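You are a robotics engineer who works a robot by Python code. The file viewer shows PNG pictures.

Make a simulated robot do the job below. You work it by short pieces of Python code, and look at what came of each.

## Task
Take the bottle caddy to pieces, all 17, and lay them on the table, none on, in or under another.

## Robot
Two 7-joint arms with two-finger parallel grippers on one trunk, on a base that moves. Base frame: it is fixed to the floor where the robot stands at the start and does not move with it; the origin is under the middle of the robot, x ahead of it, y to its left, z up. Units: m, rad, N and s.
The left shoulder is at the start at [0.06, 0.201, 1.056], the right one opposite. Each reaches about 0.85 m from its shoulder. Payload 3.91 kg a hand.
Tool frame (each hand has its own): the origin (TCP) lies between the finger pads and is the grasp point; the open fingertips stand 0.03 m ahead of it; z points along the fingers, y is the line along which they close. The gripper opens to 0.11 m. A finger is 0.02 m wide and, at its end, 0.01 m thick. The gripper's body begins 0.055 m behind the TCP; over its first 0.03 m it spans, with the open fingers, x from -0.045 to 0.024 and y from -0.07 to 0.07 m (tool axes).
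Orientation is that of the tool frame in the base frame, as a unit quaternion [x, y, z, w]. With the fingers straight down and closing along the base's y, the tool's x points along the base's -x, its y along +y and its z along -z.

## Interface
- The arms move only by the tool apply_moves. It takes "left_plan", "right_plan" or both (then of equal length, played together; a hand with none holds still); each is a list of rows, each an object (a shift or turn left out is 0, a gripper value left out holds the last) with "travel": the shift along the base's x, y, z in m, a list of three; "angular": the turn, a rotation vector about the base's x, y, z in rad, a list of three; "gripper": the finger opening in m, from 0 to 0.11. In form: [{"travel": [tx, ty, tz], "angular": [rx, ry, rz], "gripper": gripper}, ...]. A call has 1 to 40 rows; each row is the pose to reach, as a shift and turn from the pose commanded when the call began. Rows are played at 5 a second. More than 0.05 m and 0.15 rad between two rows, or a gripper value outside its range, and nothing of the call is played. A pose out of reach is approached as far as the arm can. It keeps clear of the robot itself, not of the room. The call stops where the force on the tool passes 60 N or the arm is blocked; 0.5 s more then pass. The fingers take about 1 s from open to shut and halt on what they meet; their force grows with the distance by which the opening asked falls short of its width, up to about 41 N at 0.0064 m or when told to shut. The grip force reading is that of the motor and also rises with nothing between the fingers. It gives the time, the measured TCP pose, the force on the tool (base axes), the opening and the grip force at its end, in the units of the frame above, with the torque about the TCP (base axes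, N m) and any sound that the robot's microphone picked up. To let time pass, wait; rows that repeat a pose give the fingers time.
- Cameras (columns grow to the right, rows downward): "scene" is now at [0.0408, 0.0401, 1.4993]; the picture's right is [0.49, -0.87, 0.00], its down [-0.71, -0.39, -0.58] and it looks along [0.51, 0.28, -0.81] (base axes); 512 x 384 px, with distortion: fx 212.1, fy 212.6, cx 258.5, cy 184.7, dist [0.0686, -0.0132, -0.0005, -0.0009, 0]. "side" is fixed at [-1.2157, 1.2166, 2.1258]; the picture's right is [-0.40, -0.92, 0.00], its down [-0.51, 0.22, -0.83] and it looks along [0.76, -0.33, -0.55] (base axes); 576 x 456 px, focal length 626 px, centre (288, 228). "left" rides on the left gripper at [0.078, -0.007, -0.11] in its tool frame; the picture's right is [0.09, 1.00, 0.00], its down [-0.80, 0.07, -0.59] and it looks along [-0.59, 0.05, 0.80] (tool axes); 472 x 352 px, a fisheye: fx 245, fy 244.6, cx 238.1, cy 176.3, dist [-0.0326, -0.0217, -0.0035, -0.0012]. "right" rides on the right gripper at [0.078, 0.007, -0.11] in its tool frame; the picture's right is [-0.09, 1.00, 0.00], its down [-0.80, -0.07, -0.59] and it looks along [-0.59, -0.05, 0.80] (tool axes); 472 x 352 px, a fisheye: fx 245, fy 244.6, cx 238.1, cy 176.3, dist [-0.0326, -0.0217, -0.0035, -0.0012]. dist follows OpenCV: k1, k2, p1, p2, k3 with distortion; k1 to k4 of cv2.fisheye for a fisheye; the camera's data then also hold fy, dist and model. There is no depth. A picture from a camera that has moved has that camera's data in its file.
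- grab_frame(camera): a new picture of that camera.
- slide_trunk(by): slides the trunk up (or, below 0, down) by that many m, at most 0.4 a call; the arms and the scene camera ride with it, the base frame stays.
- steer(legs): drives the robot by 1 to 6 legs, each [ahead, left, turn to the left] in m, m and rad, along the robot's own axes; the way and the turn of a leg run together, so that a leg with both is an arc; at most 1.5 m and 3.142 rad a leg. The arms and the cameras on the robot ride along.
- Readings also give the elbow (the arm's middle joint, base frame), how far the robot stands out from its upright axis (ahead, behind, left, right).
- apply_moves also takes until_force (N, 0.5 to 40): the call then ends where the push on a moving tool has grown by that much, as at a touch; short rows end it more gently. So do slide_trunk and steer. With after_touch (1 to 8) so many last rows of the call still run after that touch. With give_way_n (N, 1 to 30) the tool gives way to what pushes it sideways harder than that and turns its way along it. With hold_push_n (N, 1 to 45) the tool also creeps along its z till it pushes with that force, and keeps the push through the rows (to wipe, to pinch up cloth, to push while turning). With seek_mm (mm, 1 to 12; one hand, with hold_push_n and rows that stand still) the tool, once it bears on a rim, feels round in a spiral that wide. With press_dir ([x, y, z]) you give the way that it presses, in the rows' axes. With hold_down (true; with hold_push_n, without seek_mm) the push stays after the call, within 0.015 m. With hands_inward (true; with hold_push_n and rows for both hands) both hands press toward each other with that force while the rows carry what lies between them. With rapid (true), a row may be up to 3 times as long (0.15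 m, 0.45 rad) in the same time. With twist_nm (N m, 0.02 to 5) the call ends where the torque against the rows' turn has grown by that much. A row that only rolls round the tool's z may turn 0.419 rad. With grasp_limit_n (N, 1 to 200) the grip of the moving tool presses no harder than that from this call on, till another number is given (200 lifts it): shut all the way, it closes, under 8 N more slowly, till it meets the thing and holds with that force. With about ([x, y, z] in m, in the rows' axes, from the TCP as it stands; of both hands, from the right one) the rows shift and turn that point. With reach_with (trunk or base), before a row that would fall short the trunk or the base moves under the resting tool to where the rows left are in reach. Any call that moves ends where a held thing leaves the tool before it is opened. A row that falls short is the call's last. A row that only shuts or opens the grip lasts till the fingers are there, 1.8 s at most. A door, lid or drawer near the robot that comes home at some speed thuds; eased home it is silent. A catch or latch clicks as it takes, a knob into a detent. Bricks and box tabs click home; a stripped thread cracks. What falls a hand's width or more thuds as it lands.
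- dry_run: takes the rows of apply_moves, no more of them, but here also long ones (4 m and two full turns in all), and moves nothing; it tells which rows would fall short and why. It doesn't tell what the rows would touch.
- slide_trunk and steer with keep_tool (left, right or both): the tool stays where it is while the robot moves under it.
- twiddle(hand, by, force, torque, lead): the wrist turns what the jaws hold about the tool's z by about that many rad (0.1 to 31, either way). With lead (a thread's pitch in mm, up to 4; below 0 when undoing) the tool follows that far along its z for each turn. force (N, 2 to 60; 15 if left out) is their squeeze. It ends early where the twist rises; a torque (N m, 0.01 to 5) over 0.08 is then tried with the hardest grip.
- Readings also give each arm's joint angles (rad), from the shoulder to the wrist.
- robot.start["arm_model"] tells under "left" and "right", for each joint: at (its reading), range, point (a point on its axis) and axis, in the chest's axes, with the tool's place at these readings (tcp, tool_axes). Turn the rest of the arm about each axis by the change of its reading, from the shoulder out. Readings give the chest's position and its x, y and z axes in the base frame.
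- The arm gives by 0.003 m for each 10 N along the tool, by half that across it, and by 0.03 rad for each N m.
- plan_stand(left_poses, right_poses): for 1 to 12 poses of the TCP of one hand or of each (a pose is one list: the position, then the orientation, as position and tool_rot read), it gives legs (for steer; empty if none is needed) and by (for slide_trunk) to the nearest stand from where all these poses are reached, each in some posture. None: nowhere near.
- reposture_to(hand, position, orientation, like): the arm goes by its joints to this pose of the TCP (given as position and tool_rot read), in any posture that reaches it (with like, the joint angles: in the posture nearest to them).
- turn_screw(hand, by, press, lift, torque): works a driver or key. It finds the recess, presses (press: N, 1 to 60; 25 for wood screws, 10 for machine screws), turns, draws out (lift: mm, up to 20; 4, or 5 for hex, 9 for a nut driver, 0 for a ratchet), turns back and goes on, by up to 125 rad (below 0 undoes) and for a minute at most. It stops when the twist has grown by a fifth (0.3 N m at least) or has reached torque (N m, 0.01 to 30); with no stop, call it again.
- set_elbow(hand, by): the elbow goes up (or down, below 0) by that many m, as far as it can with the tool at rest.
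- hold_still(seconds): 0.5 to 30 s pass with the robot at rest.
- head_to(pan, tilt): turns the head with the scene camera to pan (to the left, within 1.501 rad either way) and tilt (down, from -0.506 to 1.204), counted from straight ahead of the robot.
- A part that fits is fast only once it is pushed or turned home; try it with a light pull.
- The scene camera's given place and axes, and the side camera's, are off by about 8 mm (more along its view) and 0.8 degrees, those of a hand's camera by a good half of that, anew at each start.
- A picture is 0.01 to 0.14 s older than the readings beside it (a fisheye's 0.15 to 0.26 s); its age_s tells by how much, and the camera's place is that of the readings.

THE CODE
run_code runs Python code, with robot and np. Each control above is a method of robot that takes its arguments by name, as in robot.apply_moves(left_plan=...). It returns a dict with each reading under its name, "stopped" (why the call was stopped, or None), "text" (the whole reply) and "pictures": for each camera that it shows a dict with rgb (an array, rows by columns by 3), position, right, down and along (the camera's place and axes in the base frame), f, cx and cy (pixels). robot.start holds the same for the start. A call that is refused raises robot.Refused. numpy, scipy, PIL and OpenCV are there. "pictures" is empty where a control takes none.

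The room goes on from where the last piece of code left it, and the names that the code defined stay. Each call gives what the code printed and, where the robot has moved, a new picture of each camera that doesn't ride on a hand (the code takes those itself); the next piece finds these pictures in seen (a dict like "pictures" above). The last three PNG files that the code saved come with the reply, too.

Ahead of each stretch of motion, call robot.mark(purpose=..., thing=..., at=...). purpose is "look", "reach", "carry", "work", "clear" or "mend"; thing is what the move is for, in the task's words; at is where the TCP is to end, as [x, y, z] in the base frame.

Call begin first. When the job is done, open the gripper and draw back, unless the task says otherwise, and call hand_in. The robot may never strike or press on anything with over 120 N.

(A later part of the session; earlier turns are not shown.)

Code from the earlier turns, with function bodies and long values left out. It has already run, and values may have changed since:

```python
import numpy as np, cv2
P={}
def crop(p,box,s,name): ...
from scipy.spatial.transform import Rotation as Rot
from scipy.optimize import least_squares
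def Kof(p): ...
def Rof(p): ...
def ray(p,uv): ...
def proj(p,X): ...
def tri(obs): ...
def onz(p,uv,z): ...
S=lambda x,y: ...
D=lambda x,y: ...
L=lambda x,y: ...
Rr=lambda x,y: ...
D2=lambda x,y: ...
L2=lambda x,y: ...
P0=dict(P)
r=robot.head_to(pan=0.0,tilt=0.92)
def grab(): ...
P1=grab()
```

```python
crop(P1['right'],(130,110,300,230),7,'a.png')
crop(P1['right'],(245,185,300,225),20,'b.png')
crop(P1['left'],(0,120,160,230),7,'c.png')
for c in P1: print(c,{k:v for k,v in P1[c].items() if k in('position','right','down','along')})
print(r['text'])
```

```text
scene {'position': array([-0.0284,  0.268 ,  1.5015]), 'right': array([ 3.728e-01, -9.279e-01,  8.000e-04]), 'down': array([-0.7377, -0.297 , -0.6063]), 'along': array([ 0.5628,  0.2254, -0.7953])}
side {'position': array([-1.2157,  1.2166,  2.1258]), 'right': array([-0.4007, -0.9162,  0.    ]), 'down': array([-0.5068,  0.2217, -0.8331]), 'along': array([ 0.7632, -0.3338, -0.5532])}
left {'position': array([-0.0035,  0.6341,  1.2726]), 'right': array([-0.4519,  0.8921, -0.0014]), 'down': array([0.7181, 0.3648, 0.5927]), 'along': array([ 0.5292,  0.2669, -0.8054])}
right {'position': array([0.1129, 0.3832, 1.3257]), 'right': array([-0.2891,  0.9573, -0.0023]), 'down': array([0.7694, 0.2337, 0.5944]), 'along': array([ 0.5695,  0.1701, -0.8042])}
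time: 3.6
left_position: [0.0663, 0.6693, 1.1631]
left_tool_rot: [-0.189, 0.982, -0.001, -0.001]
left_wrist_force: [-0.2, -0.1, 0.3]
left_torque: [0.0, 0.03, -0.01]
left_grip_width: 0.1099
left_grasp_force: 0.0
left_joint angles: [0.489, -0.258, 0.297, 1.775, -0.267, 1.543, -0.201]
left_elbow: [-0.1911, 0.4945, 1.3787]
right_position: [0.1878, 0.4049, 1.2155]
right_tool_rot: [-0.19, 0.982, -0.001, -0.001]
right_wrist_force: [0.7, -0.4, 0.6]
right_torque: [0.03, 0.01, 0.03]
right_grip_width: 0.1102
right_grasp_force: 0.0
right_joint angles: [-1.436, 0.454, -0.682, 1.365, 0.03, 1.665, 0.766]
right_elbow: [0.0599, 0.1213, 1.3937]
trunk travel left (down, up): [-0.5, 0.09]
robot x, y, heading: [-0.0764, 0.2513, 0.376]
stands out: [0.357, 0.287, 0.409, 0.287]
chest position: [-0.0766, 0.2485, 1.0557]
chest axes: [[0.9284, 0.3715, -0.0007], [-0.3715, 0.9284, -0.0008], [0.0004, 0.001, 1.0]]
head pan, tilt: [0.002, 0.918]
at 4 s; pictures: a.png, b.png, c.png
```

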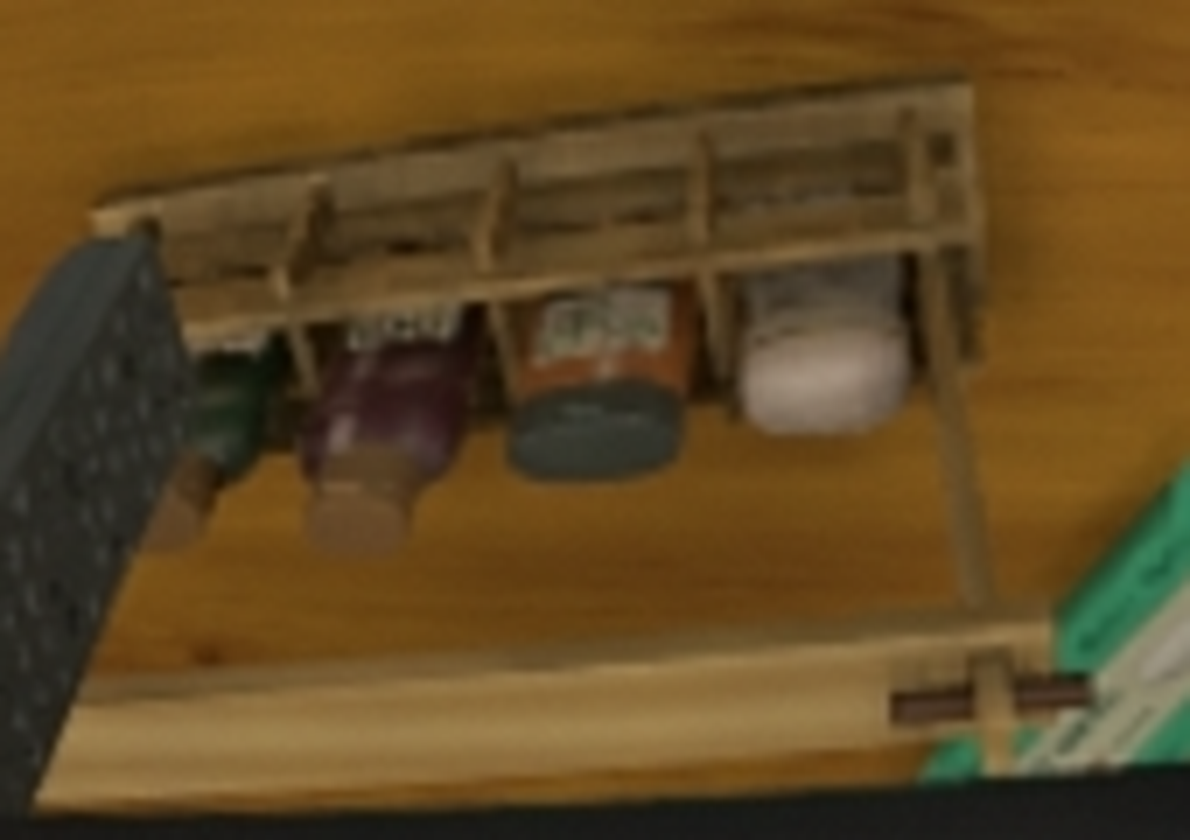

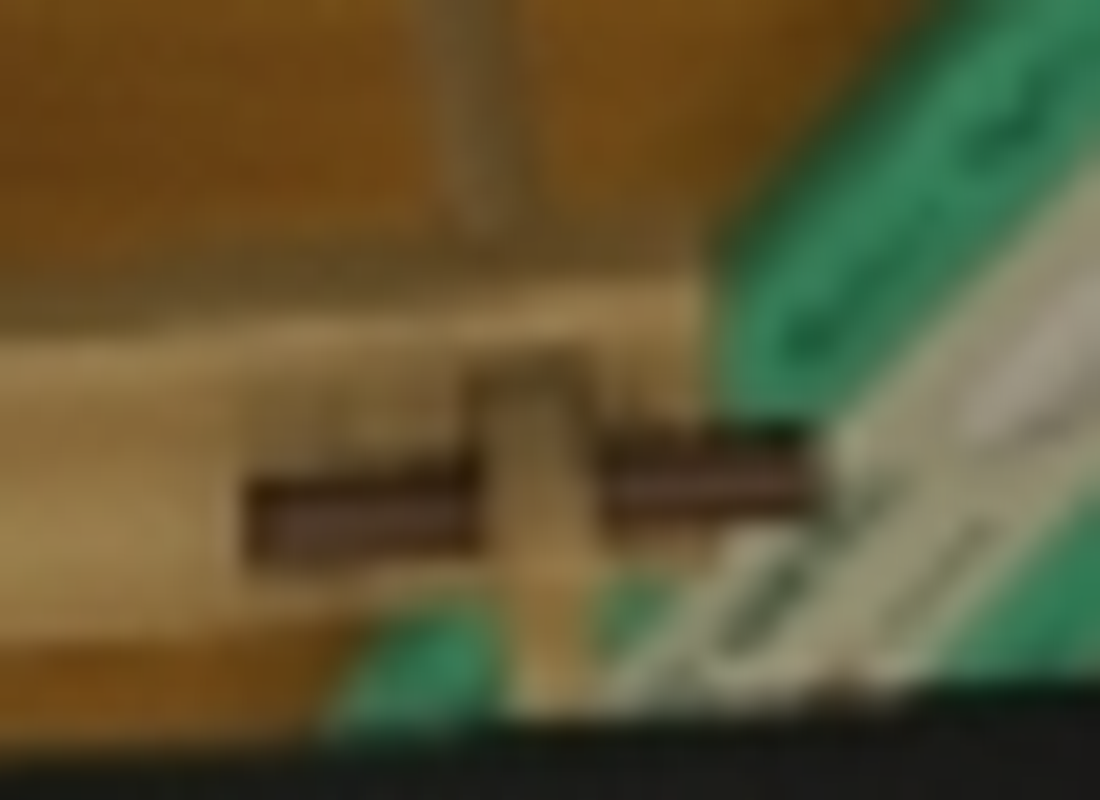

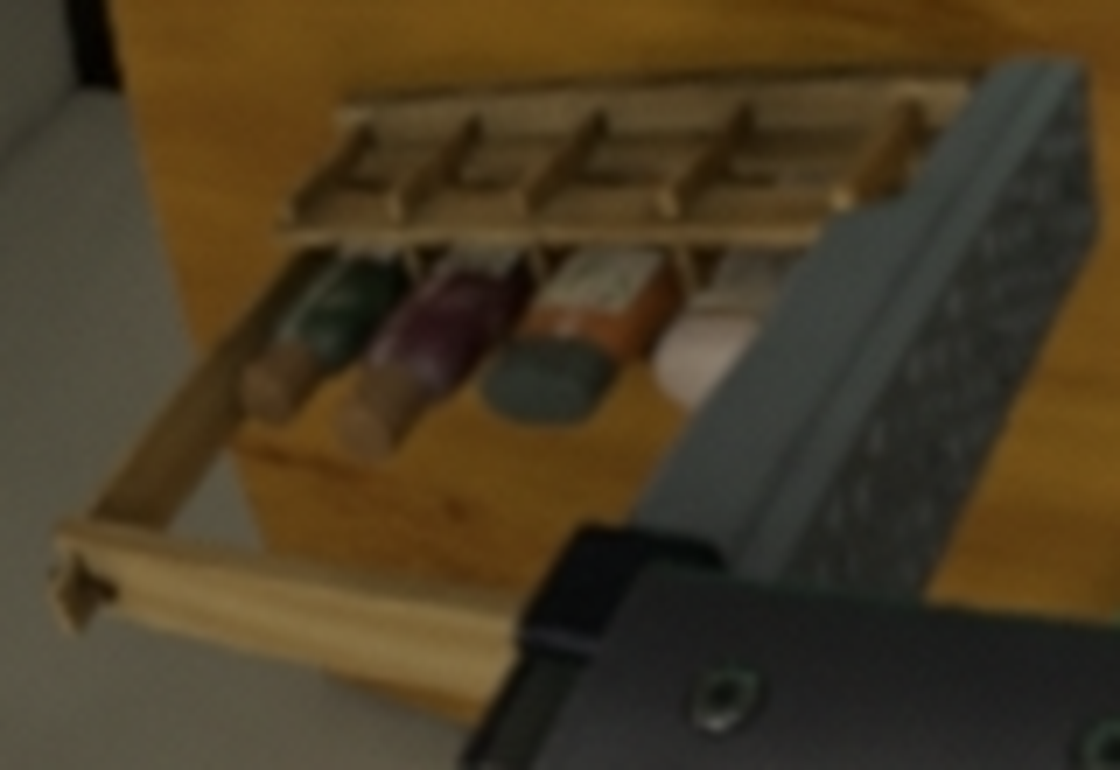

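```python
from scipy.interpolate import PchipInterpolator
CO=np.array([0.423,0.3835,0.]); CH=np.radians(23.8)
RC=Rot.from_euler('z',CH)
def W(p): return CO+RC.apply(np.array(p,float))
def C(p): return RC.inv().apply(np.array(p,float)-CO)
DOWN=Rot.from_quat([0,1,0,0])
def O(yaw=0,ra=0,rl=0):
    "tool down, yawed; then rotated about frame axes a and l (deg). In the work frame"
    return Rot.from_euler('y',rl,degrees=True)*Rot.from_euler('x',ra,degrees=True)*Rot.from_euler('z',yaw,degrees=True)*DOWN
ST={}
def upd(r):
    ST.update({k:v for k,v in r.items() if k not in('pictures',)}); return r
upd(r)
def cur(h): return C(ST[h+'_position']),RC.inv()*Rot.from_quat(ST[h+'_tool_rot'])
GR={'left':0.11,'right':0.11}
def path(h,keys,v=0.042,w=0.13,scale=1.0):
    "keys: dicts p,R,g,n(optional rows),v"
    p,R=cur(h); R0=R; p0=p; g=GR[h]
    T=[0];Ps=[p];Rs=[np.zeros(3)];Gs=[g]
    for k in keys:
        p2=np.array(k['p'],float) if 'p' in k else (p+np.array(k['d'],float) if 'd' in k else p)
        R2=k.get('R',R); g2=k.get('g',g)
        n=k.get('n') or max(1.0,1.35*np.linalg.norm(p2-p)/k.get('v',v),1.35*(R2*R.inv()).magnitude()/w)
        rv=(R2*R0.inv()).as_rotvec(); a=np.linalg.norm(rv)
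        if a>1e-6:
            alt=rv*(a-2*np.pi)/a
            if np.linalg.norm(alt-Rs[-1])<np.linalg.norm(rv-Rs[-1]): rv=alt
        T.append(T[-1]+n);Ps.append(p2);Rs.append(rv);Gs.append(g2);p,R,g=p2,R2,g2
    return np.array(T,float),np.array(Ps),np.array(Rs),np.array(Gs)
def sample(pt,N):
    T,Ps,Rs,Gs=pt; Y=np.c_[Ps-Ps[0],Rs,Gs]
    T2=np.r_[-1,T,T[-1]+1];Y2=np.r_[Y[:1],Y,Y[-1:]]
    return PchipInterpolator(T2,Y2)(np.linspace(0,T[-1],N+1))
def okrows(Y):
    dp=np.linalg.norm(np.diff(Y[:,:3],axis=0),axis=1).max()
    R=Rot.from_rotvec(Y[:,3:6]); dr=(R[1:]*R[:-1].inv()).magnitude().max()
    return dp<0.049 and dr<0.147
def plans(left=None,right=None,**kw):
    pts={h:path(h,k,**kw) for h,k in(('left',left),('right',right)) if k}
    N=int(np.ceil(max(p[0][-1] for p in pts.values())-1e-6))
    while not all(okrows(sample(p,N)) for p in pts.values()): N+=1
    out={}
    for h,p in pts.items():
        Y=sample(p,N)[1:]
        out[h+'_plan']=[{'travel':RC.apply(y[:3]).tolist(),'angular':RC.apply(y[3:6]).tolist(),'gripper':float(np.clip(y[6],0,0.11))} for y in Y]
    return out,N
def show(hs=('left','right')):
    for h in hs:
        p,R=cur(h); M=R.as_matrix()
        print(h,'p',p.round(4),'x',M[:,0].round(3),'z',M[:,2].round(3),'F',RC.inv().apply(ST[h+'_wrist_force']).round(1),'T',RC.inv().apply(ST[h+'_torque']).round(2),'w',ST[h+'_grip_width'],'gf',ST[h+'_grasp_force'],'q',np.round(ST[h+'_joint angles'],2))
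def dry(left=None,right=None,**kw):
    pl,N=plans(left,right,**kw); r=robot.dry_run(**pl); print(N,'rows;',r['text']); return r
def go(left=None,right=None,v=0.042,w=0.13,quiet=False,**kw):
    pl,N=plans(left,right,v=v,w=w)
    assert N<=40,N
    r=upd(robot.apply_moves(**pl,**kw))
    for h in('left','right'):
        if h+'_plan' in pl: GR[h]=pl[h+'_plan'][-1]['gripper']
    extra=[l for l in r['text'].split('\n') if not l.startswith(('left_','right_','time','trunk','robot x','stands','chest','head'))]
    print('t',r['time'],N,'rows; stopped:',r['stopped'],extra)
    if not quiet: show([h for h in('left','right') if h+'_plan' in pl])
    return r
def mark(purpose,thing,p): robot.mark(purpose=purpose,thing=thing,at=W(p).round(3).tolist())
show()
KL=[dict(p=[0,0.175,1.125],R=O(-90),g=0.04)];KR=[dict(p=[0,-0.175,1.125],R=O(90),g=0.04)]
dry(KL,KR)
```

```text
left p [-0.211   0.4054  1.1631] x [-0.999  0.035  0.002] z [-0.002 -0.002 -1.   ] F [-0.2 -0.   0.3] T [ 0.01  0.03 -0.01] w 0.1099 gf 0.0 q [ 0.49 -0.26  0.3   1.78 -0.27  1.54 -0.2 ]
right p [-0.2066  0.1145  1.2155] x [-0.999  0.033  0.002] z [-0.002 -0.002 -1.   ] F [ 0.5 -0.6  0.6] T [ 0.03 -0.    0.03] w 0.1102 gf 0.0 q [-1.44  0.45 -0.68  1.36  0.03  1.66  0.77]
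17 rows; every row is in reach
at 4 s; pictures: scene, side
```

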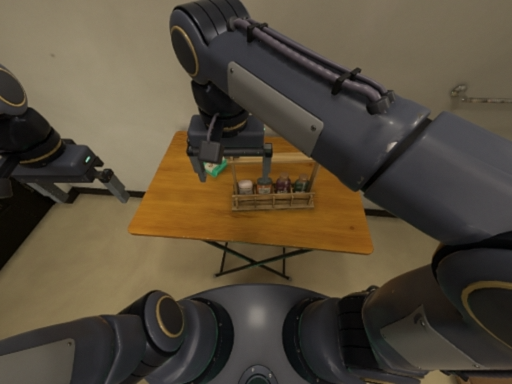

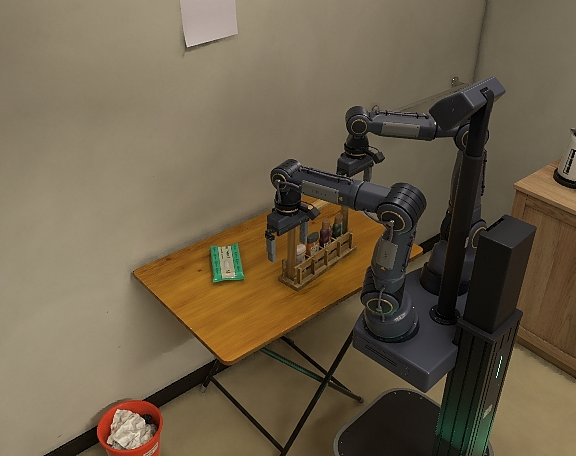

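```python
VIEWS={}
def snap(name,cams=('scene','side','left','right')):
    d={}
    for c in cams:
        r=robot.grab_frame(camera=c); d[c]=r['pictures'][c]
    VIEWS[name]=d; return d
VIEWS['0']=P0;VIEWS['1']=P1
mark('reach','pins of the bottle caddy',[0,0.18,1.12])
go([dict(p=[0,0.18,1.12],R=O(-90),g=0.05)],[dict(p=[0,-0.18,1.12],R=O(90),g=0.05)])
V=snap('2')
crop(V['left'],(0,0,472,352),2.5,'a.png')
crop(V['right'],(0,0,472,352),2.5,'b.png')
crop(V['scene'],(190,110,360,240),6,'c.png')
```

```text
t 8.6 17 rows; stopped: None ["left joints allow a turn about the tool's z of: [2.269, -4.189]", "right joints allow a turn about the tool's z of: [5.236, -1.571]"]
left p [0.0029 0.1787 1.1197] x [0.002 1.    0.002] z [-0.004  0.002 -1.   ] F [-0.6  0.4 -0.1] T [-0.   -0.03  0.01] w 0.0499 gf 0.1 q [ 0.01  0.61  0.63  1.24 -0.64  1.61 -0.93]
right p [-0.0017 -0.1801  1.1197] x [ 0.    -1.    -0.002] z [-0.004  0.002 -1.   ] F [-0.2 -0.8  0.3] T [ 0.02 -0.02 -0.02] w 0.0499 gf 0.1 q [-0.45  0.5  -0.53  1.22 -0.1   1.47 -1.62]
at 9 s; pictures: scene, side, a.png, b.png, c.png
```

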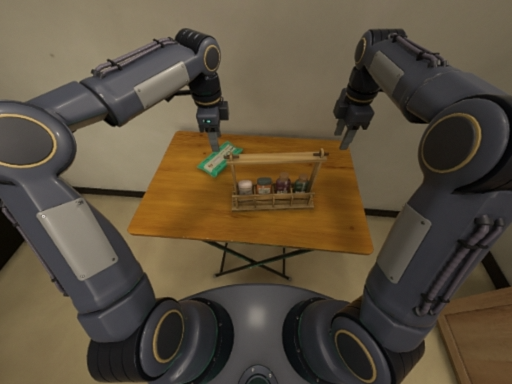

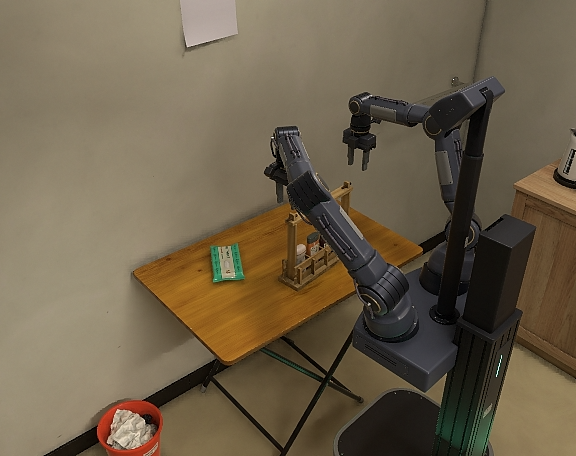

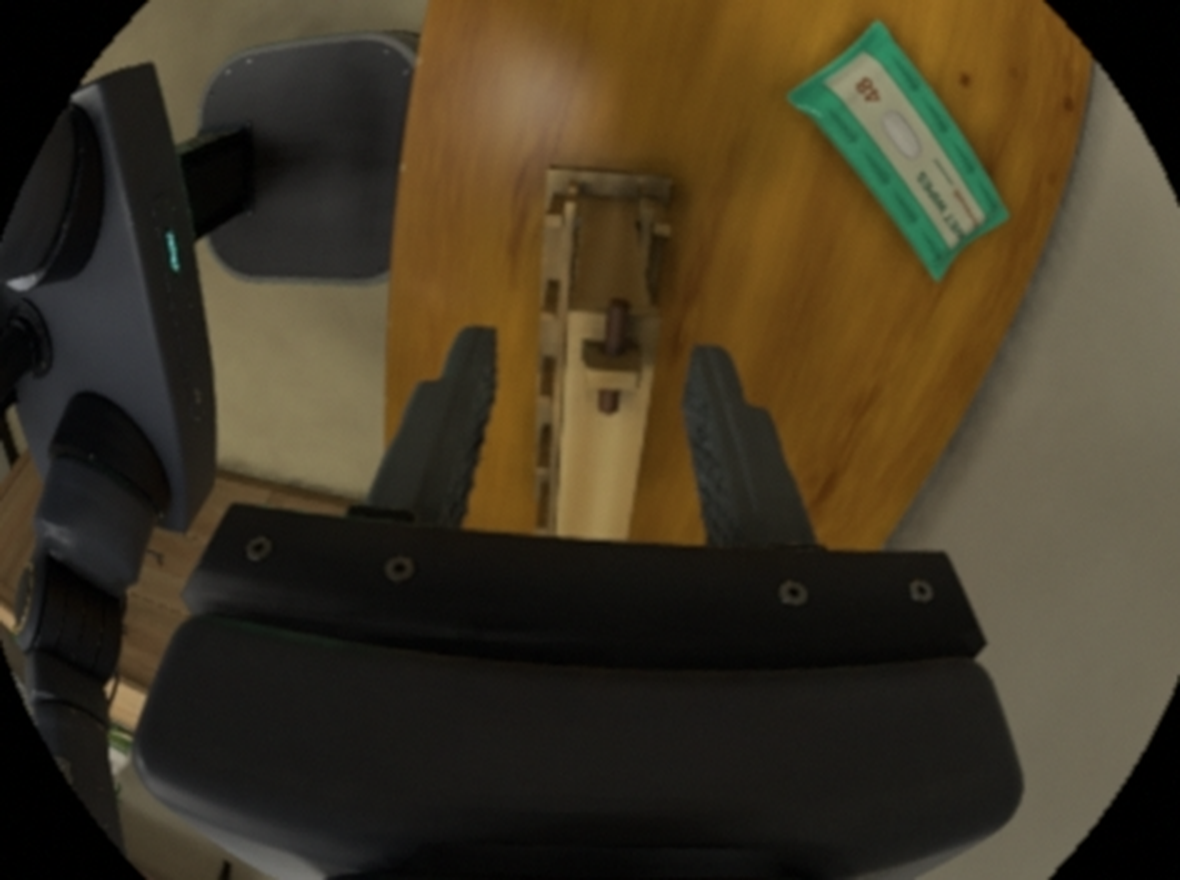

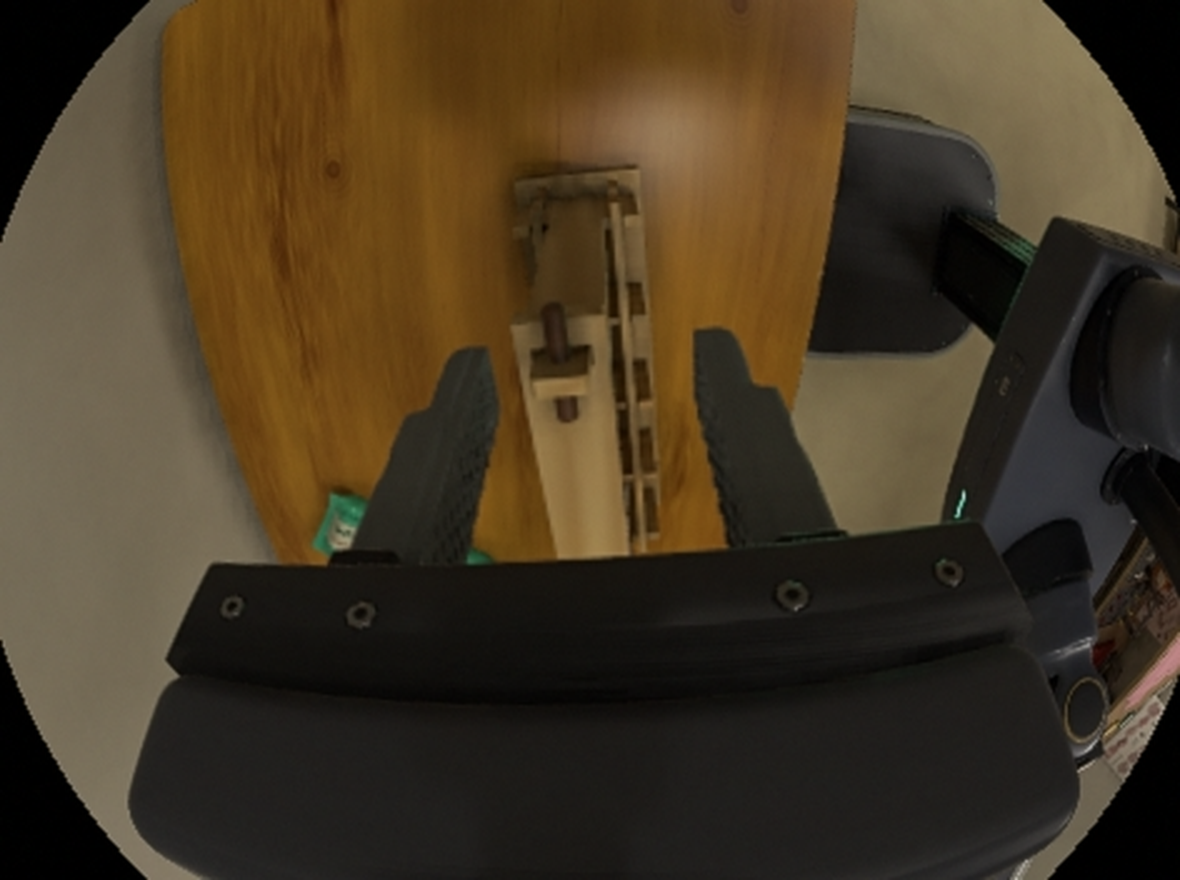

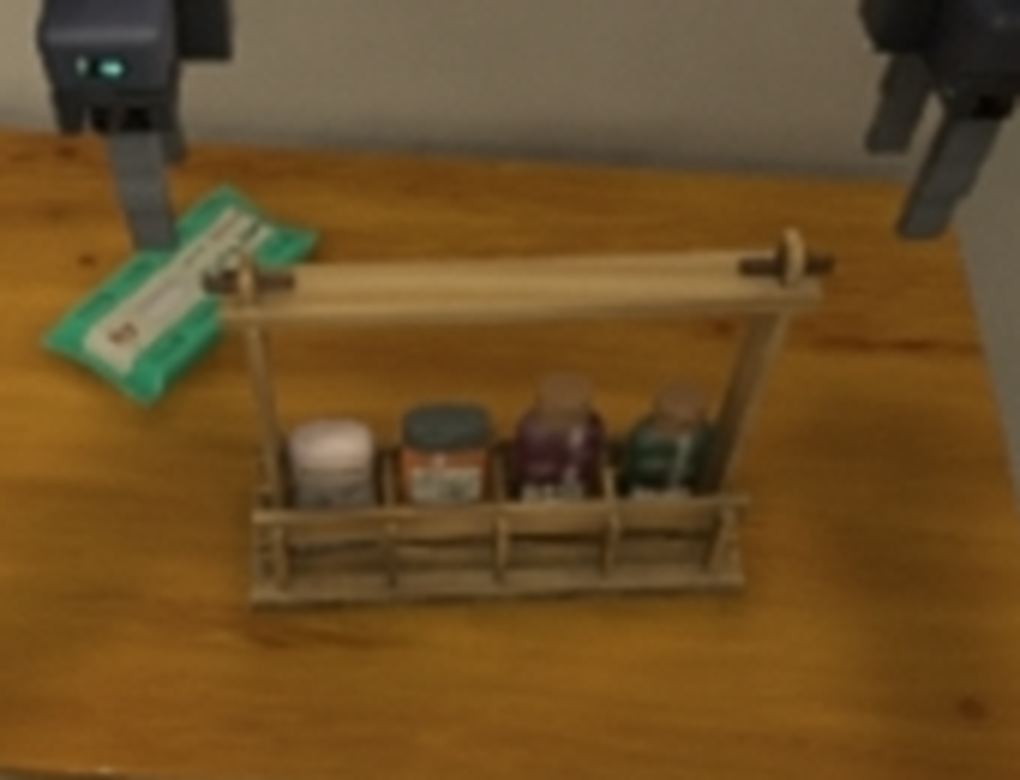

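```python
crop(V['left'],(175,55,305,185),8,'a.png')
crop(V['right'],(175,55,305,185),8,'b.png')
crop(V['side'],(260,170,370,300),8,'c.png')
```

```text
at 9 s; pictures: a.png, b.png, c.png
```

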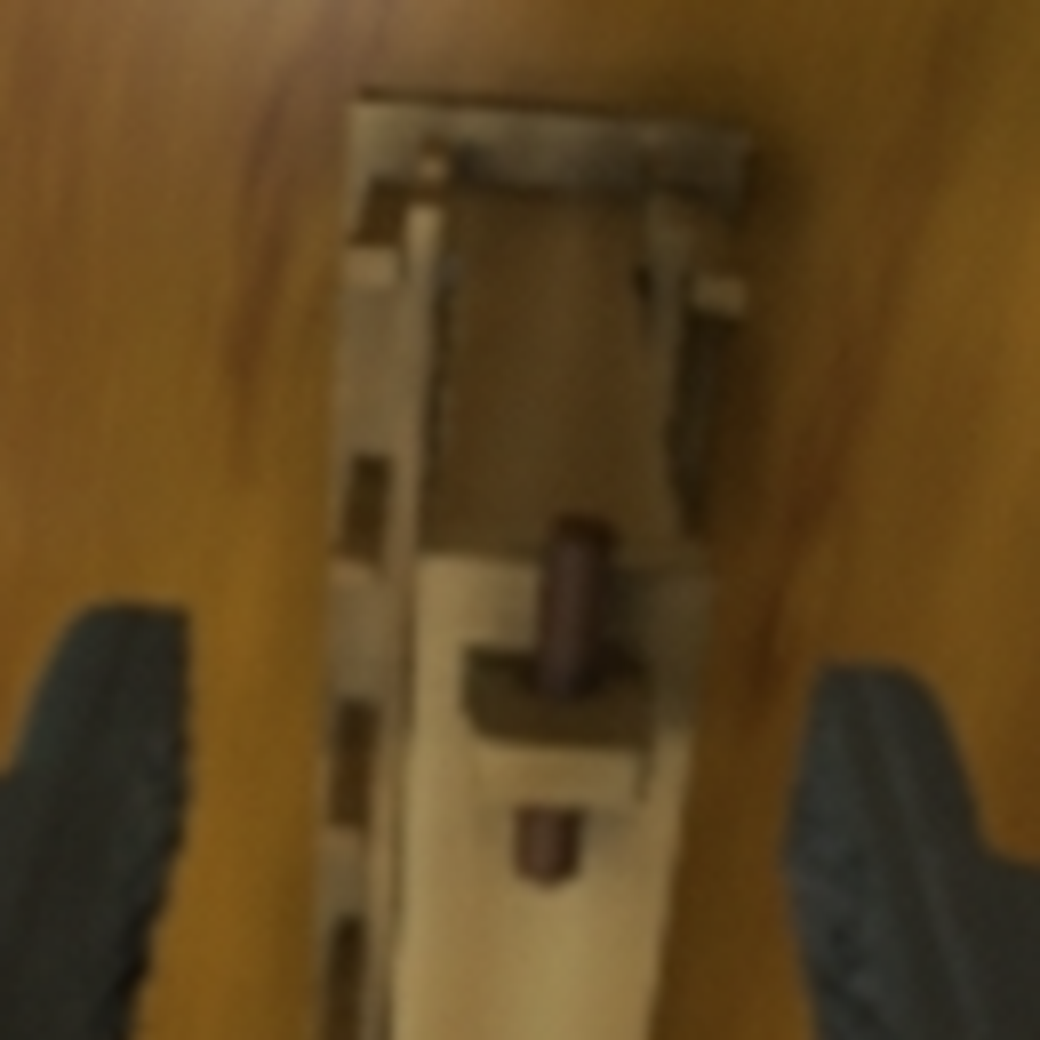

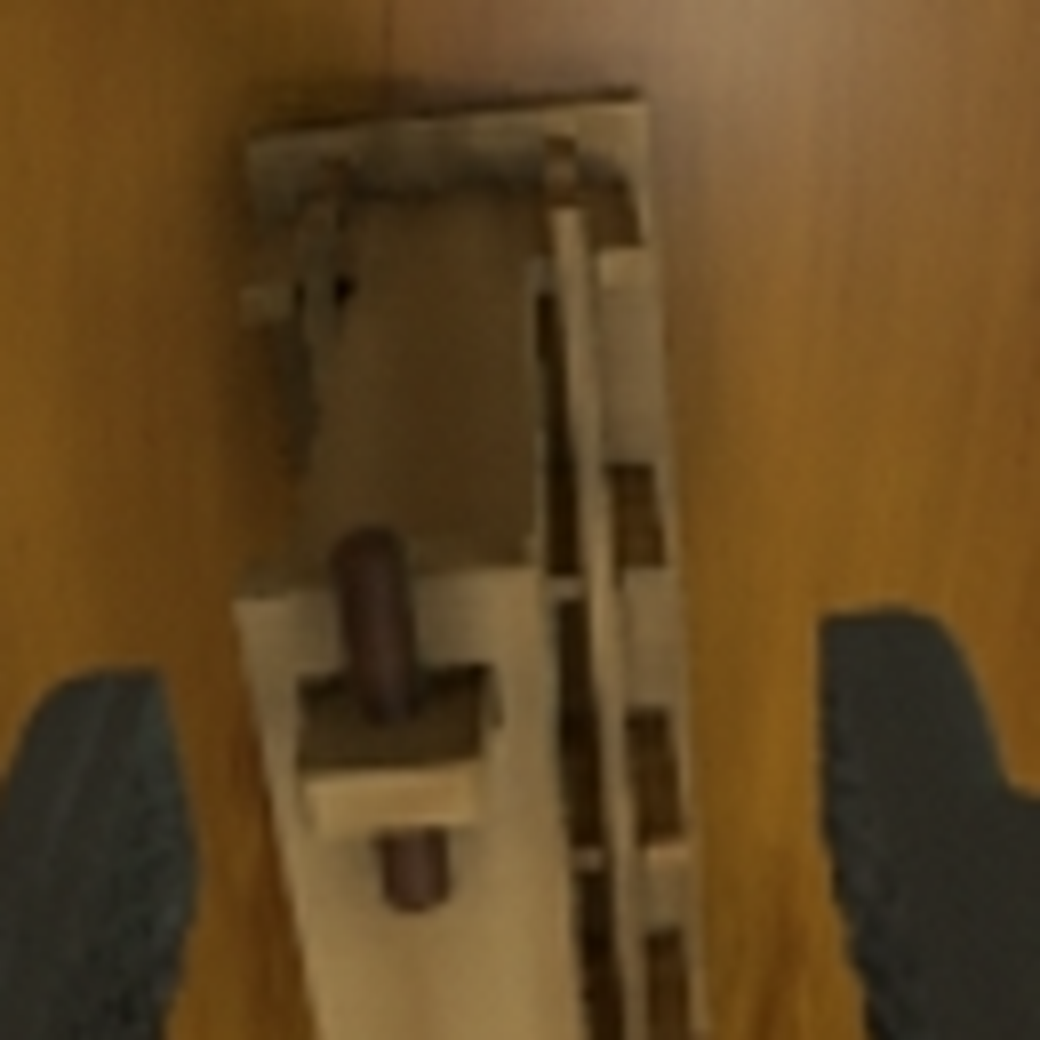

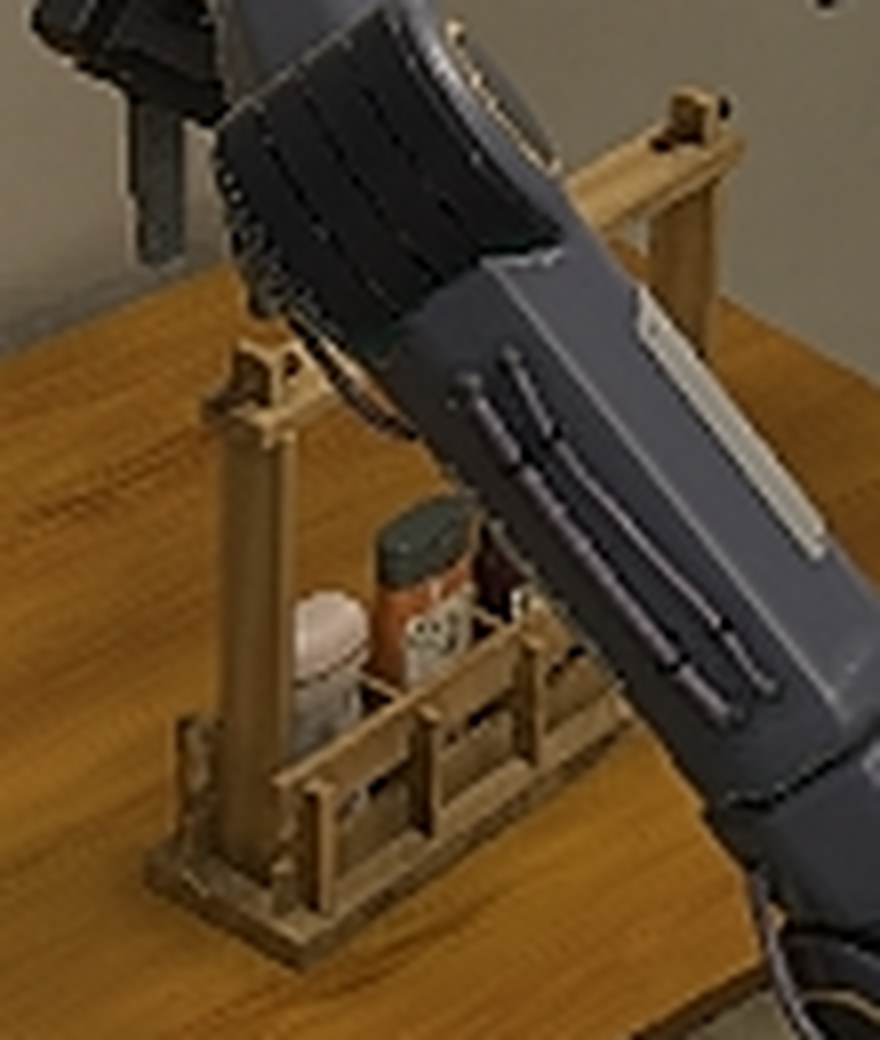

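```python
def px(x,y,s,o=(0,0)): return np.array([o[0]+x/s-.5,o[1]+y/s-.5])
ERR={c:np.zeros(6) for c in ['scene','side','left','right']}
def fix(p,c,E=None):
    e=(E or ERR)[c]; R=Rof(p); q=dict(p)
    q['position']=p['position']+R.T@e[:3]
    R2=Rot.from_rotvec(e[3:]).as_matrix()@R
    q['right'],q['down'],q['along']=R2; return q
def toolcam(c):
    p=VIEWS['2'][c]; t=np.array(TP2[c][0]); R=Rot.from_quat(TP2[c][1]).as_matrix()
    q=dict(p); q['position']=R.T@(p['position']-t)
    for k in('right','down','along'): q[k]=R.T@p[k]
    return q
TP2={h:(ST[h+'_position'],ST[h+'_tool_rot']) for h in('left','right')}
TC={c:toolcam(c) for c in('left','right')}
print({c:{k:TC[c][k].round(4) for k in('position','right','down','along')} for c in TC})
o2=(175,55)
OBS=[ # view, cam, name, px
('0','right','K1',px(620,266,2.5)),('0','left','K1',px(306,286,2.5)),('1','right','K1',px(244,296,2.5)),('2','right','K1',px(739,5,2.5)),('2','scene','K1',px(970,707,6,(190,110))),('0','side','K1',px(999,262,3.5,(110,170))),('0','scene','K1',px(726,362,3,(60,100))),('1','left','K1',px(57,281,2.5)),
('2','right','K2',px(333,169,2.5)),('1','right','K2',px(207,657,7,(130,110))),('2','scene','K2',px(722,327,6,(190,110))),('0','side','K2',px(712,185,3.5,(110,170))),('0','scene','K2',px(778,277,6,(150,110))),('1','left','K2',px(457,508,7,(0,120))),
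('2','left','K3',px(965,78,2.5)),('1','right','K3',px(793,525,2.5)),('0','left','K3',px(1093,552,5,(160,70))),('0','side','K3',px(314,352,3.5,(110,170))),('2','scene','K3',px(87,260,6,(190,110))),
('2','left','bNL',px(352,103,8,o2)),('2','left','bFL',px(750,133,8,o2)),('2','right','bNR',px(647,102,8,o2)),('2','right','bFR',px(248,140,8,o2)),
('1','right','bNL',px(972,86,7,(130,110))),('1','right','bNR',px(92,212,7,(130,110))),('0','left','bNL',px(807,82,5,(160,70))),('0','left','bNR',px(108,295,5,(160,70))),('0','right','bNL',px(1031,184,2.5)),('0','right','bNR',px(781,290,2.5)),('1','left','bNR',px(338,108,7,(0,120))),
('2','scene','bNL',px(253,592,6,(190,110))),('2','scene','bNR',px(742,580,6,(190,110))),('2','side','bNL',px(305,938,8,(260,170))),('2','side','bFL',px(148,855,8,(260,170))),('0','side','bNR',px(748,607,7,(250,160))),
('2','left','hNL',px(418,553,8,o2)),('2','left','hFL',px(712,575,8,o2)),('2','right','hNR',px(535,566,8,o2)),('2','right','hFR',px(235,600,8,o2)),('1','right','hNL',px(715,280,20,(245,185))),('2','side','hNR',px(745,137,8,(260,170))),('2','scene','hNR',px(820,284,6,(190,110))),('2','scene','hNL',px(222,304,6,(190,110))),
('2','left','pLo',px(582,535,8,o2)),('2','left','pLi',px(547,862,8,o2)),('1','right','pLo',px(815,470,20,(245,185))),('1','right','pLi',px(245,525,20,(245,185))),('2','scene','pLo',px(205,281,6,(190,110))),('2','scene','pLi',px(296,281,6,(190,110))),
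('2','right','pRo',px(368,552,8,o2)),('2','right','pRi',px(415,888,8,o2)),('2','scene','pRi',px(740,265,6,(190,110))),('2','scene','pRo',px(832,263,6,(190,110))),('0','scene','pRi',px(661,199,6,(150,110))),('0','scene','pRo',px(748,201,6,(150,110))),
('2','left','Q1',px(878,20,2.5)),('2','left','Q2',px(787,97,2.5)),('1','right','Q1',px(818,474,2.5)),('1','right','Q2',px(755,437,2.5)),('0','left','Q1',px(1140,424,5,(160,70))),('0','left','Q2',px(1003,362,5,(160,70))),('2','scene','Q1',px(45,343,6,(190,110))),('2','scene','Q2',px(146,405,6,(190,110))),('0','side','Q1',px(361,394,3.5,(110,170))),('0','side','Q2',px(471,381,3.5,(110,170))),('1','left','Q1',px(521,517,2.5)),('1','left','Q2',px(441,471,2.5)),
]
FO=[('left',-0.025,px(187,607,8,o2)),('left',0.025,px(818,665,8,o2)),('right',-0.025,px(161,668,8,o2)),('right',0.025,px(820,618,8,o2)),
('left',-0.055,px(388,322,2.5)),('left',0.055,px(799,358,2.5)),('right',-0.055,px(380,359,2.5)),('right',0.055,px(809,325,2.5))]
M0=dict(a=0,l=0,yaw=0,zt=0.755,bw=0.04,bl=0.165,zb=0.77,hw=0.02,hl=0.155,zh=1.02,ha=0,hlo=0,zp=1.03,pLo=0.165,pLi=0.115,pRo=-0.165,pRi=-0.115,pLa=0,pRa=0,K1a=-0.1,K1l=-0.3,K2a=0.2,K2l=-0.2,K3a=0.3,K3l=0.4,Q1a=0.1,Q1l=0.35,Q1z=0.76,Q2a=0.05,Q2l=0.3,Q2z=0.76,fx=0.008)
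def model(m):
    R=Rot.from_euler('z',m['yaw']); f=lambda a,l,z:W(R.apply([a,l,z])+[m['a'],m['l'],0])
    d={}
    for n,sa,sl in(('NL',-1,1),('FL',1,1),('NR',-1,-1),('FR',1,-1)):
        d['b'+n]=f(sa*m['bw'],sl*m['bl'],m['zb']); d['h'+n]=f(m['ha']+sa*m['hw'],m['hlo']+sl*m['hl'],m['zh'])
    for n in('pLo','pLi','pRo','pRi'): d[n]=f(m[n[:2]+'a'],m[n],m['zp'])
    for n in('K1','K2','K3'): d[n]=W([m[n+'a'],m[n+'l'],m['zt']])
    for n in('Q1','Q2'): d[n]=W([m[n+'a'],m[n+'l'],m[n+'z']])
    return d
CAMS=['scene','side','left','right']
def fit(M0,model,OBS,verbose=True):
    keys=list(M0)
    def un(x): return dict(zip(keys,x[:len(keys)])),{c:x[len(keys)+6*i:len(keys)+6*i+6] for i,c in enumerate(CAMS)}
    def res(x):
        m,E=un(x); d=model(m); out=[]; cache={}
        for v,c,n,uv in OBS:
            if (v,c) not in cache: cache[v,c]=fix(VIEWS[v][c],c,E)
            out+=list((proj(cache[v,c],d[n])[0]-uv)/0.6)
        for c,y,uv in FO: out+=list((proj(fix(TC[c],c,E),[m['fx'],y,0.03])[0]-uv)/0.6)
        for c in CAMS:
            s=1 if c in('scene','side') else .55
            out+=list(E[c][:3]/(0.006*s))+list(E[c][3:]/(0.01*s))
        out+=[(m['fx']-0.009)/0.002]+[(m[k]-M0[k])/0.3 for k in keys]
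        return np.array(out)
    s=least_squares(res,np.r_[list(M0.values()),np.concatenate([ERR[c] for c in CAMS])],loss='soft_l1',x_scale=0.01)
    m,E=un(s.x); sd=np.sqrt(np.diag(np.linalg.inv(s.jac.T@s.jac)))
    if verbose:
        print({k:(round(float(m[k]),4),round(float(sd[i]),4)) for i,k in enumerate(keys)}); print({c:E[c].round(4) for c in E})
        rr=res(s.x)[:2*(len(OBS)+len(FO))].reshape(-1,2)*.6
        print('rms',np.sqrt((rr**2).mean()),[(o[:3],e.round(1).tolist()) for o,e in zip(OBS+[f[:2] for f in FO],rr) if np.abs(e).max()>1.0])
    return m,E
m,E=fit(M0,model,OBS)
```

```text
{'left': {'position': array([ 0.0777, -0.008 , -0.1116]), 'right': array([ 0.09  ,  0.996 , -0.0022]), 'down': array([-0.8007,  0.071 , -0.5948]), 'along': array([-0.5922,  0.0553,  0.8039])}, 'right': {'position': array([ 0.0789,  0.0077, -0.1103]), 'right': array([-0.0884,  0.9961,  0.0013]), 'down': array([-0.8006, -0.0703, -0.5951]), 'along': array([-0.5926, -0.0537,  0.8036])}}
{'a': (0.0129, 0.0007), 'l': (-0.001, 0.0006), 'yaw': (0.0074, 0.0018), 'zt': (0.7461, 0.0017), 'bw': (0.0466, 0.0006), 'bl': (0.1664, 0.0006), 'zb': (0.7647, 0.0016), 'hw': (0.0177, 0.0003), 'hl': (0.1607, 0.0007), 'zh': (1.0149, 0.0014), 'ha': (-0.0001, 0.0007), 'hlo': (0.0007, 0.0007), 'zp': (1.019, 0.0013), 'pLo': (0.1677, 0.0011), 'pLi': (0.1206, 0.001), 'pRo': (-0.1662, 0.0011), 'pRi': (-0.1197, 0.0011), 'pLa': (0.0012, 0.0008), 'pRa': (0.0007, 0.0008), 'K1a': (-0.1199, 0.0009), 'K1l': (-0.3015, 0.0011), 'K2a': (0.2131, 0.0014), 'K2l': (-0.2034, 0.0013), 'K3a': (0.3051, 0.0019), 'K3l': (0.3166, 0.0015), 'Q1a': (0.2071, 0.0018), 'Q1l': (0.3381, 0.0012), 'Q1z': (0.7571, 0.0027), 'Q2a': (0.1396, 0.0016), 'Q2l': (0.2498, 0.0013), 'Q2z': (0.7593, 0.0027), 'fx': (0.0093, 0.0009)}
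{'scene': array([-0.0025,  0.003 , -0.018 ,  0.012 , -0.0084, -0.0005]), 'side': array([-0.0014, -0.0003,  0.0017, -0.0021,  0.0048,  0.0029]), 'left': array([ 0.0027, -0.0029,  0.    ,  0.0082,  0.0063,  0.0057]), 'right': array([ 0.0009, -0.001 ,  0.0076, -0.0062,  0.0047,  0.0006])}
rms 0.3731975230054382 [(('1', 'left', 'bNR'), [-1.0, 0.3]), (('2', 'scene', 'bNL'), [-0.0, 1.0]), (('2', 'scene', 'hNR'), [0.2, 1.4]), (('2', 'scene', 'hNL'), [-0.6, 1.2]), (('1', 'right', 'Q2'), [-1.1, 0.2]), (('left', -0.025), [1.1, 0.4])]
at 9 s; pictures: none, as the robot has not moved
```

```python
ERR.update(E)
CO=W([m['a'],m['l'],0]); CH+=m['yaw']; RC=Rot.from_euler('z',CH)
m.update(a=0,l=0,yaw=0); m,E=fit(m,model,OBS,False); ERR.update(E)
mark('reach','pins of the bottle caddy',[0.001,0.162,1.046])
go([dict(p=[0.001,0.1625,1.056],R=O(-90),g=0.022,n=5)],[dict(p=[0.001,-0.1615,1.056],R=O(90),g=0.022,n=5)])
V=snap('3')
crop(V['left'],(185,90,295,200),9,'a.png')
crop(V['right'],(185,90,295,200),9,'b.png')
crop(V['scene'],(205,120,345,220),8,'c.png')
```

```text
t 9.9 5 rows; stopped: None ["left joints allow a turn about the tool's z of: [2.269, -4.189]", "right joints allow a turn about the tool's z of: [5.236, -1.571]"]
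left p [-0.0022  0.1627  1.0566] x [0.003 1.    0.   ] z [ 0.  0. -1.] F [-0.3  0.5  0.6] T [-0.02  0.03 -0.03] w 0.0221 gf 0.0 q [ 0.03  0.69  0.63  1.34 -0.69  1.45 -0.85]
right p [ 0.0029 -0.1617  1.0555] x [ 0.    -1.    -0.003] z [-0.002  0.003 -1.   ] F [-0.3  0.  -0.1] T [-0.   -0.03  0.02] w 0.0223 gf 0.1 q [-0.42  0.6  -0.5   1.3  -0.08  1.3  -1.6 ]
at 10 s; pictures: scene, side, a.png, b.png, c.png
```

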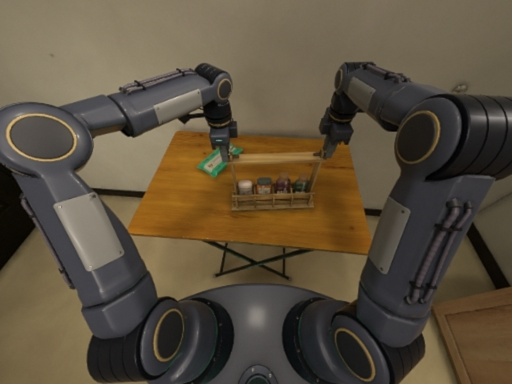

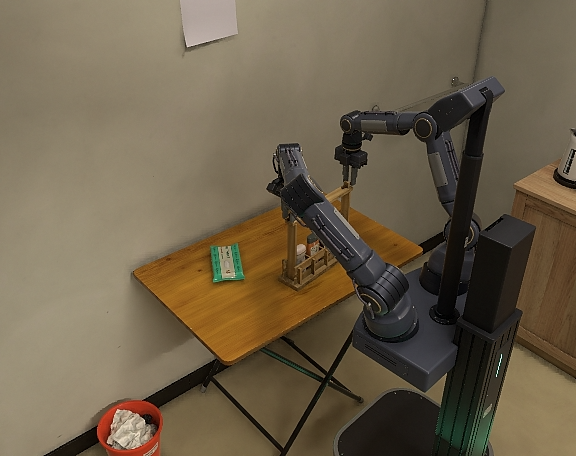

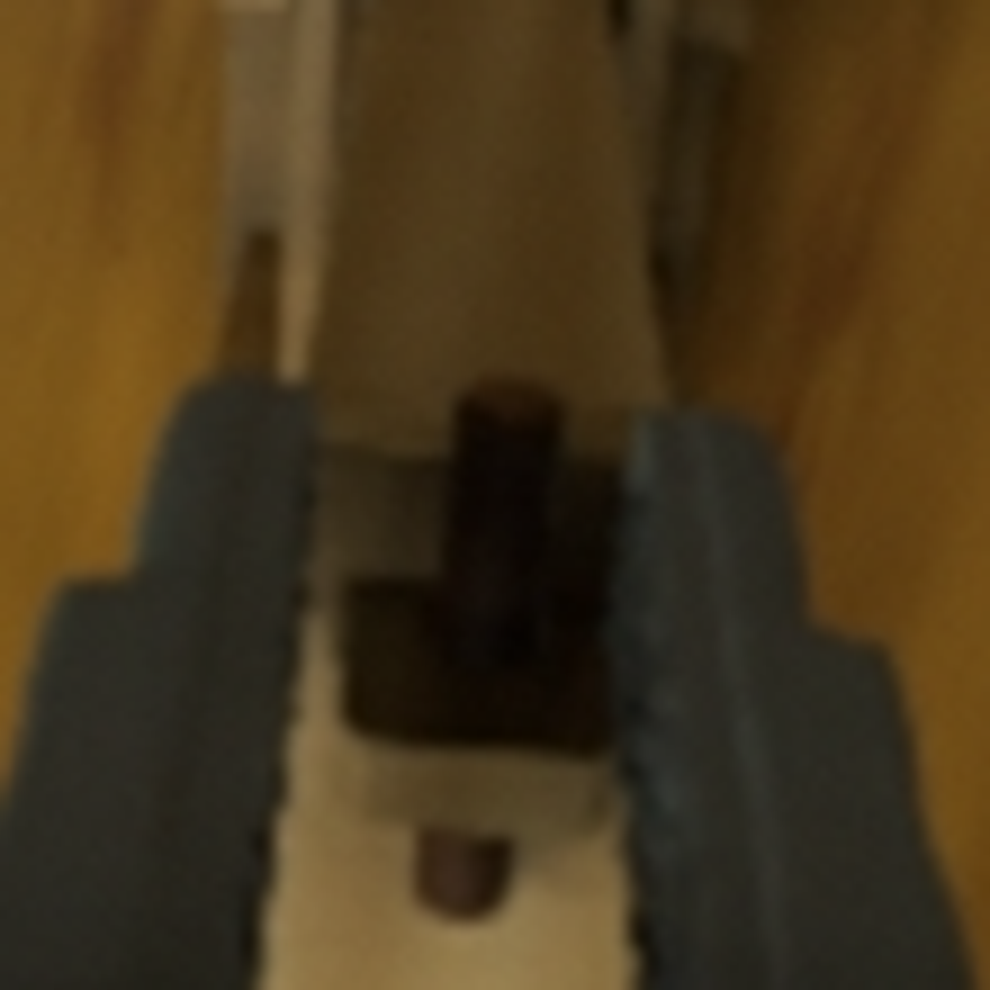

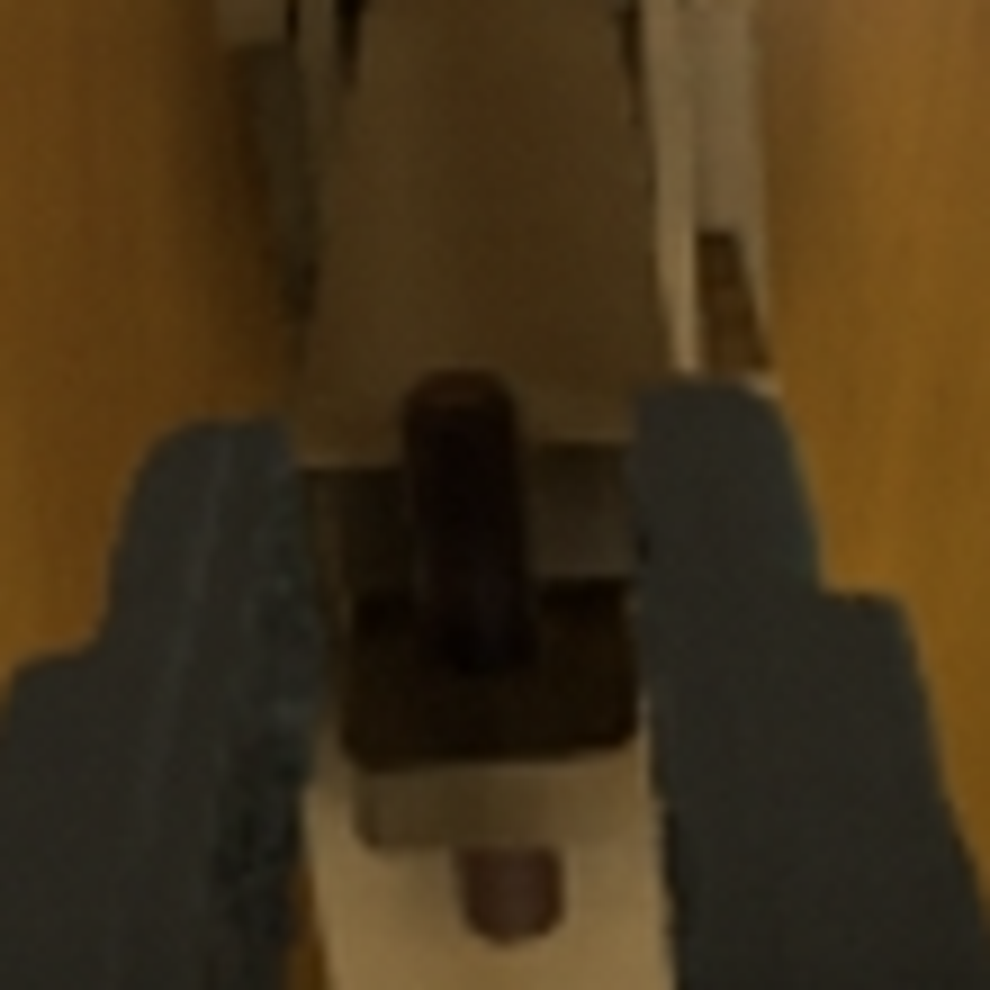

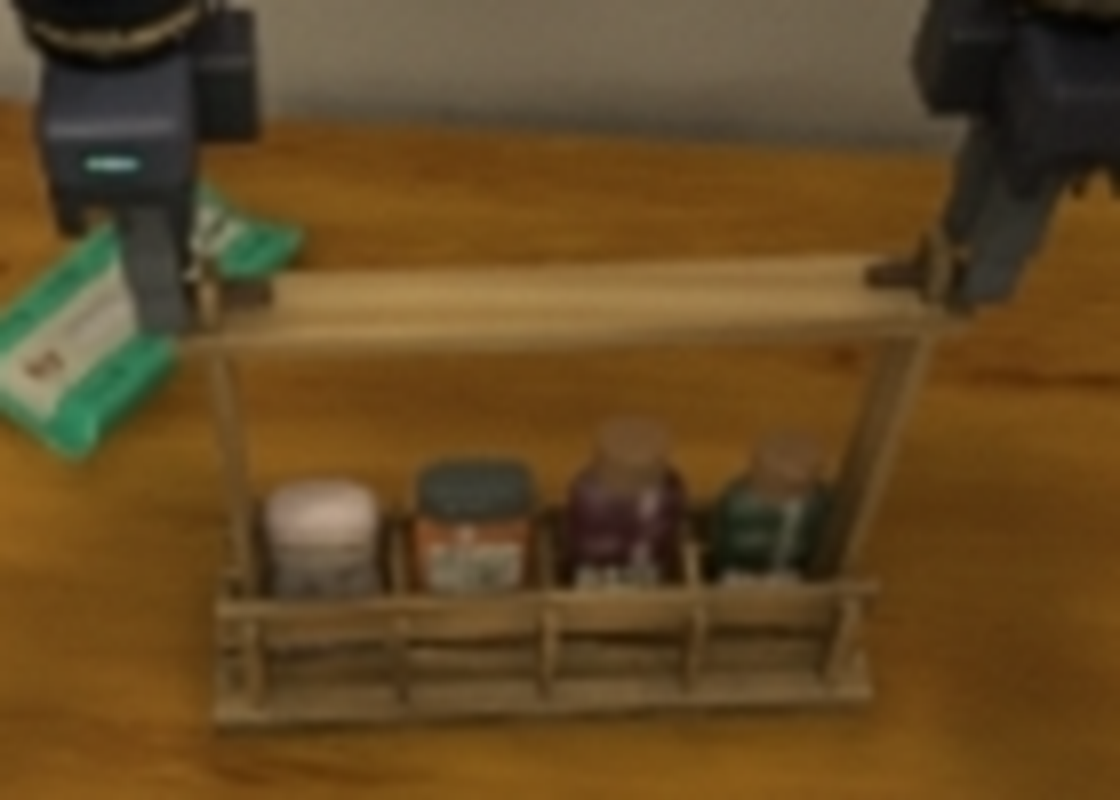

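```python
r=robot.grab_frame(camera='left'); print(r.keys()); print(r['text'])
r2=robot.grab_frame(camera='left'); print(r2['pictures']['left']['position'],r['pictures']['left']['position'],V['left']['position'])
upd(r); show()
def toolcam(c,p):
    t=np.array(ST[c+'_position']); R=Rot.from_quat(ST[c+'_tool_rot']).as_matrix()
    q=dict(p); q['position']=R.T@(p['position']-t)
    for k in('right','down','along'): q[k]=R.T@p[k]
    return q
for c in('left','right'):
    q=toolcam(c,V[c]); print({k:q[k].round(4) for k in('position','right','down','along')})
```

```text
dict_keys(['stopped', 'text', 'taken', 'pictures'])
taken
[0.3291 0.6037 1.1663] [0.3291 0.6037 1.1663] [0.3291 0.6037 1.1663]
left p [-0.0022  0.1627  1.0566] x [0.003 1.    0.   ] z [ 0.  0. -1.] F [-0.3  0.5  0.6] T [-0.02  0.03 -0.03] w 0.0221 gf 0.0 q [ 0.03  0.69  0.63  1.34 -0.69  1.45 -0.85]
right p [ 0.0029 -0.1617  1.0555] x [ 0.    -1.    -0.003] z [-0.002  0.003 -1.   ] F [-0.3  0.  -0.1] T [-0.   -0.03  0.02] w 0.0223 gf 0.1 q [-0.42  0.6  -0.5   1.3  -0.08  1.3  -1.6 ]
{'position': array([ 0.0778, -0.0061, -0.1097]), 'right': array([0.0876, 0.9962, 0.0025]), 'down': array([-0.8   ,  0.0718, -0.5956]), 'along': array([-0.5935,  0.0502,  0.8032])}
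{'position': array([ 0.0791,  0.0067, -0.1095]), 'right': array([-0.0855,  0.9963, -0.0012]), 'down': array([-0.8006, -0.0695, -0.5953]), 'along': array([-0.5931, -0.0498,  0.8036])}
at 10 s; pictures: none, as the robot has not moved
```

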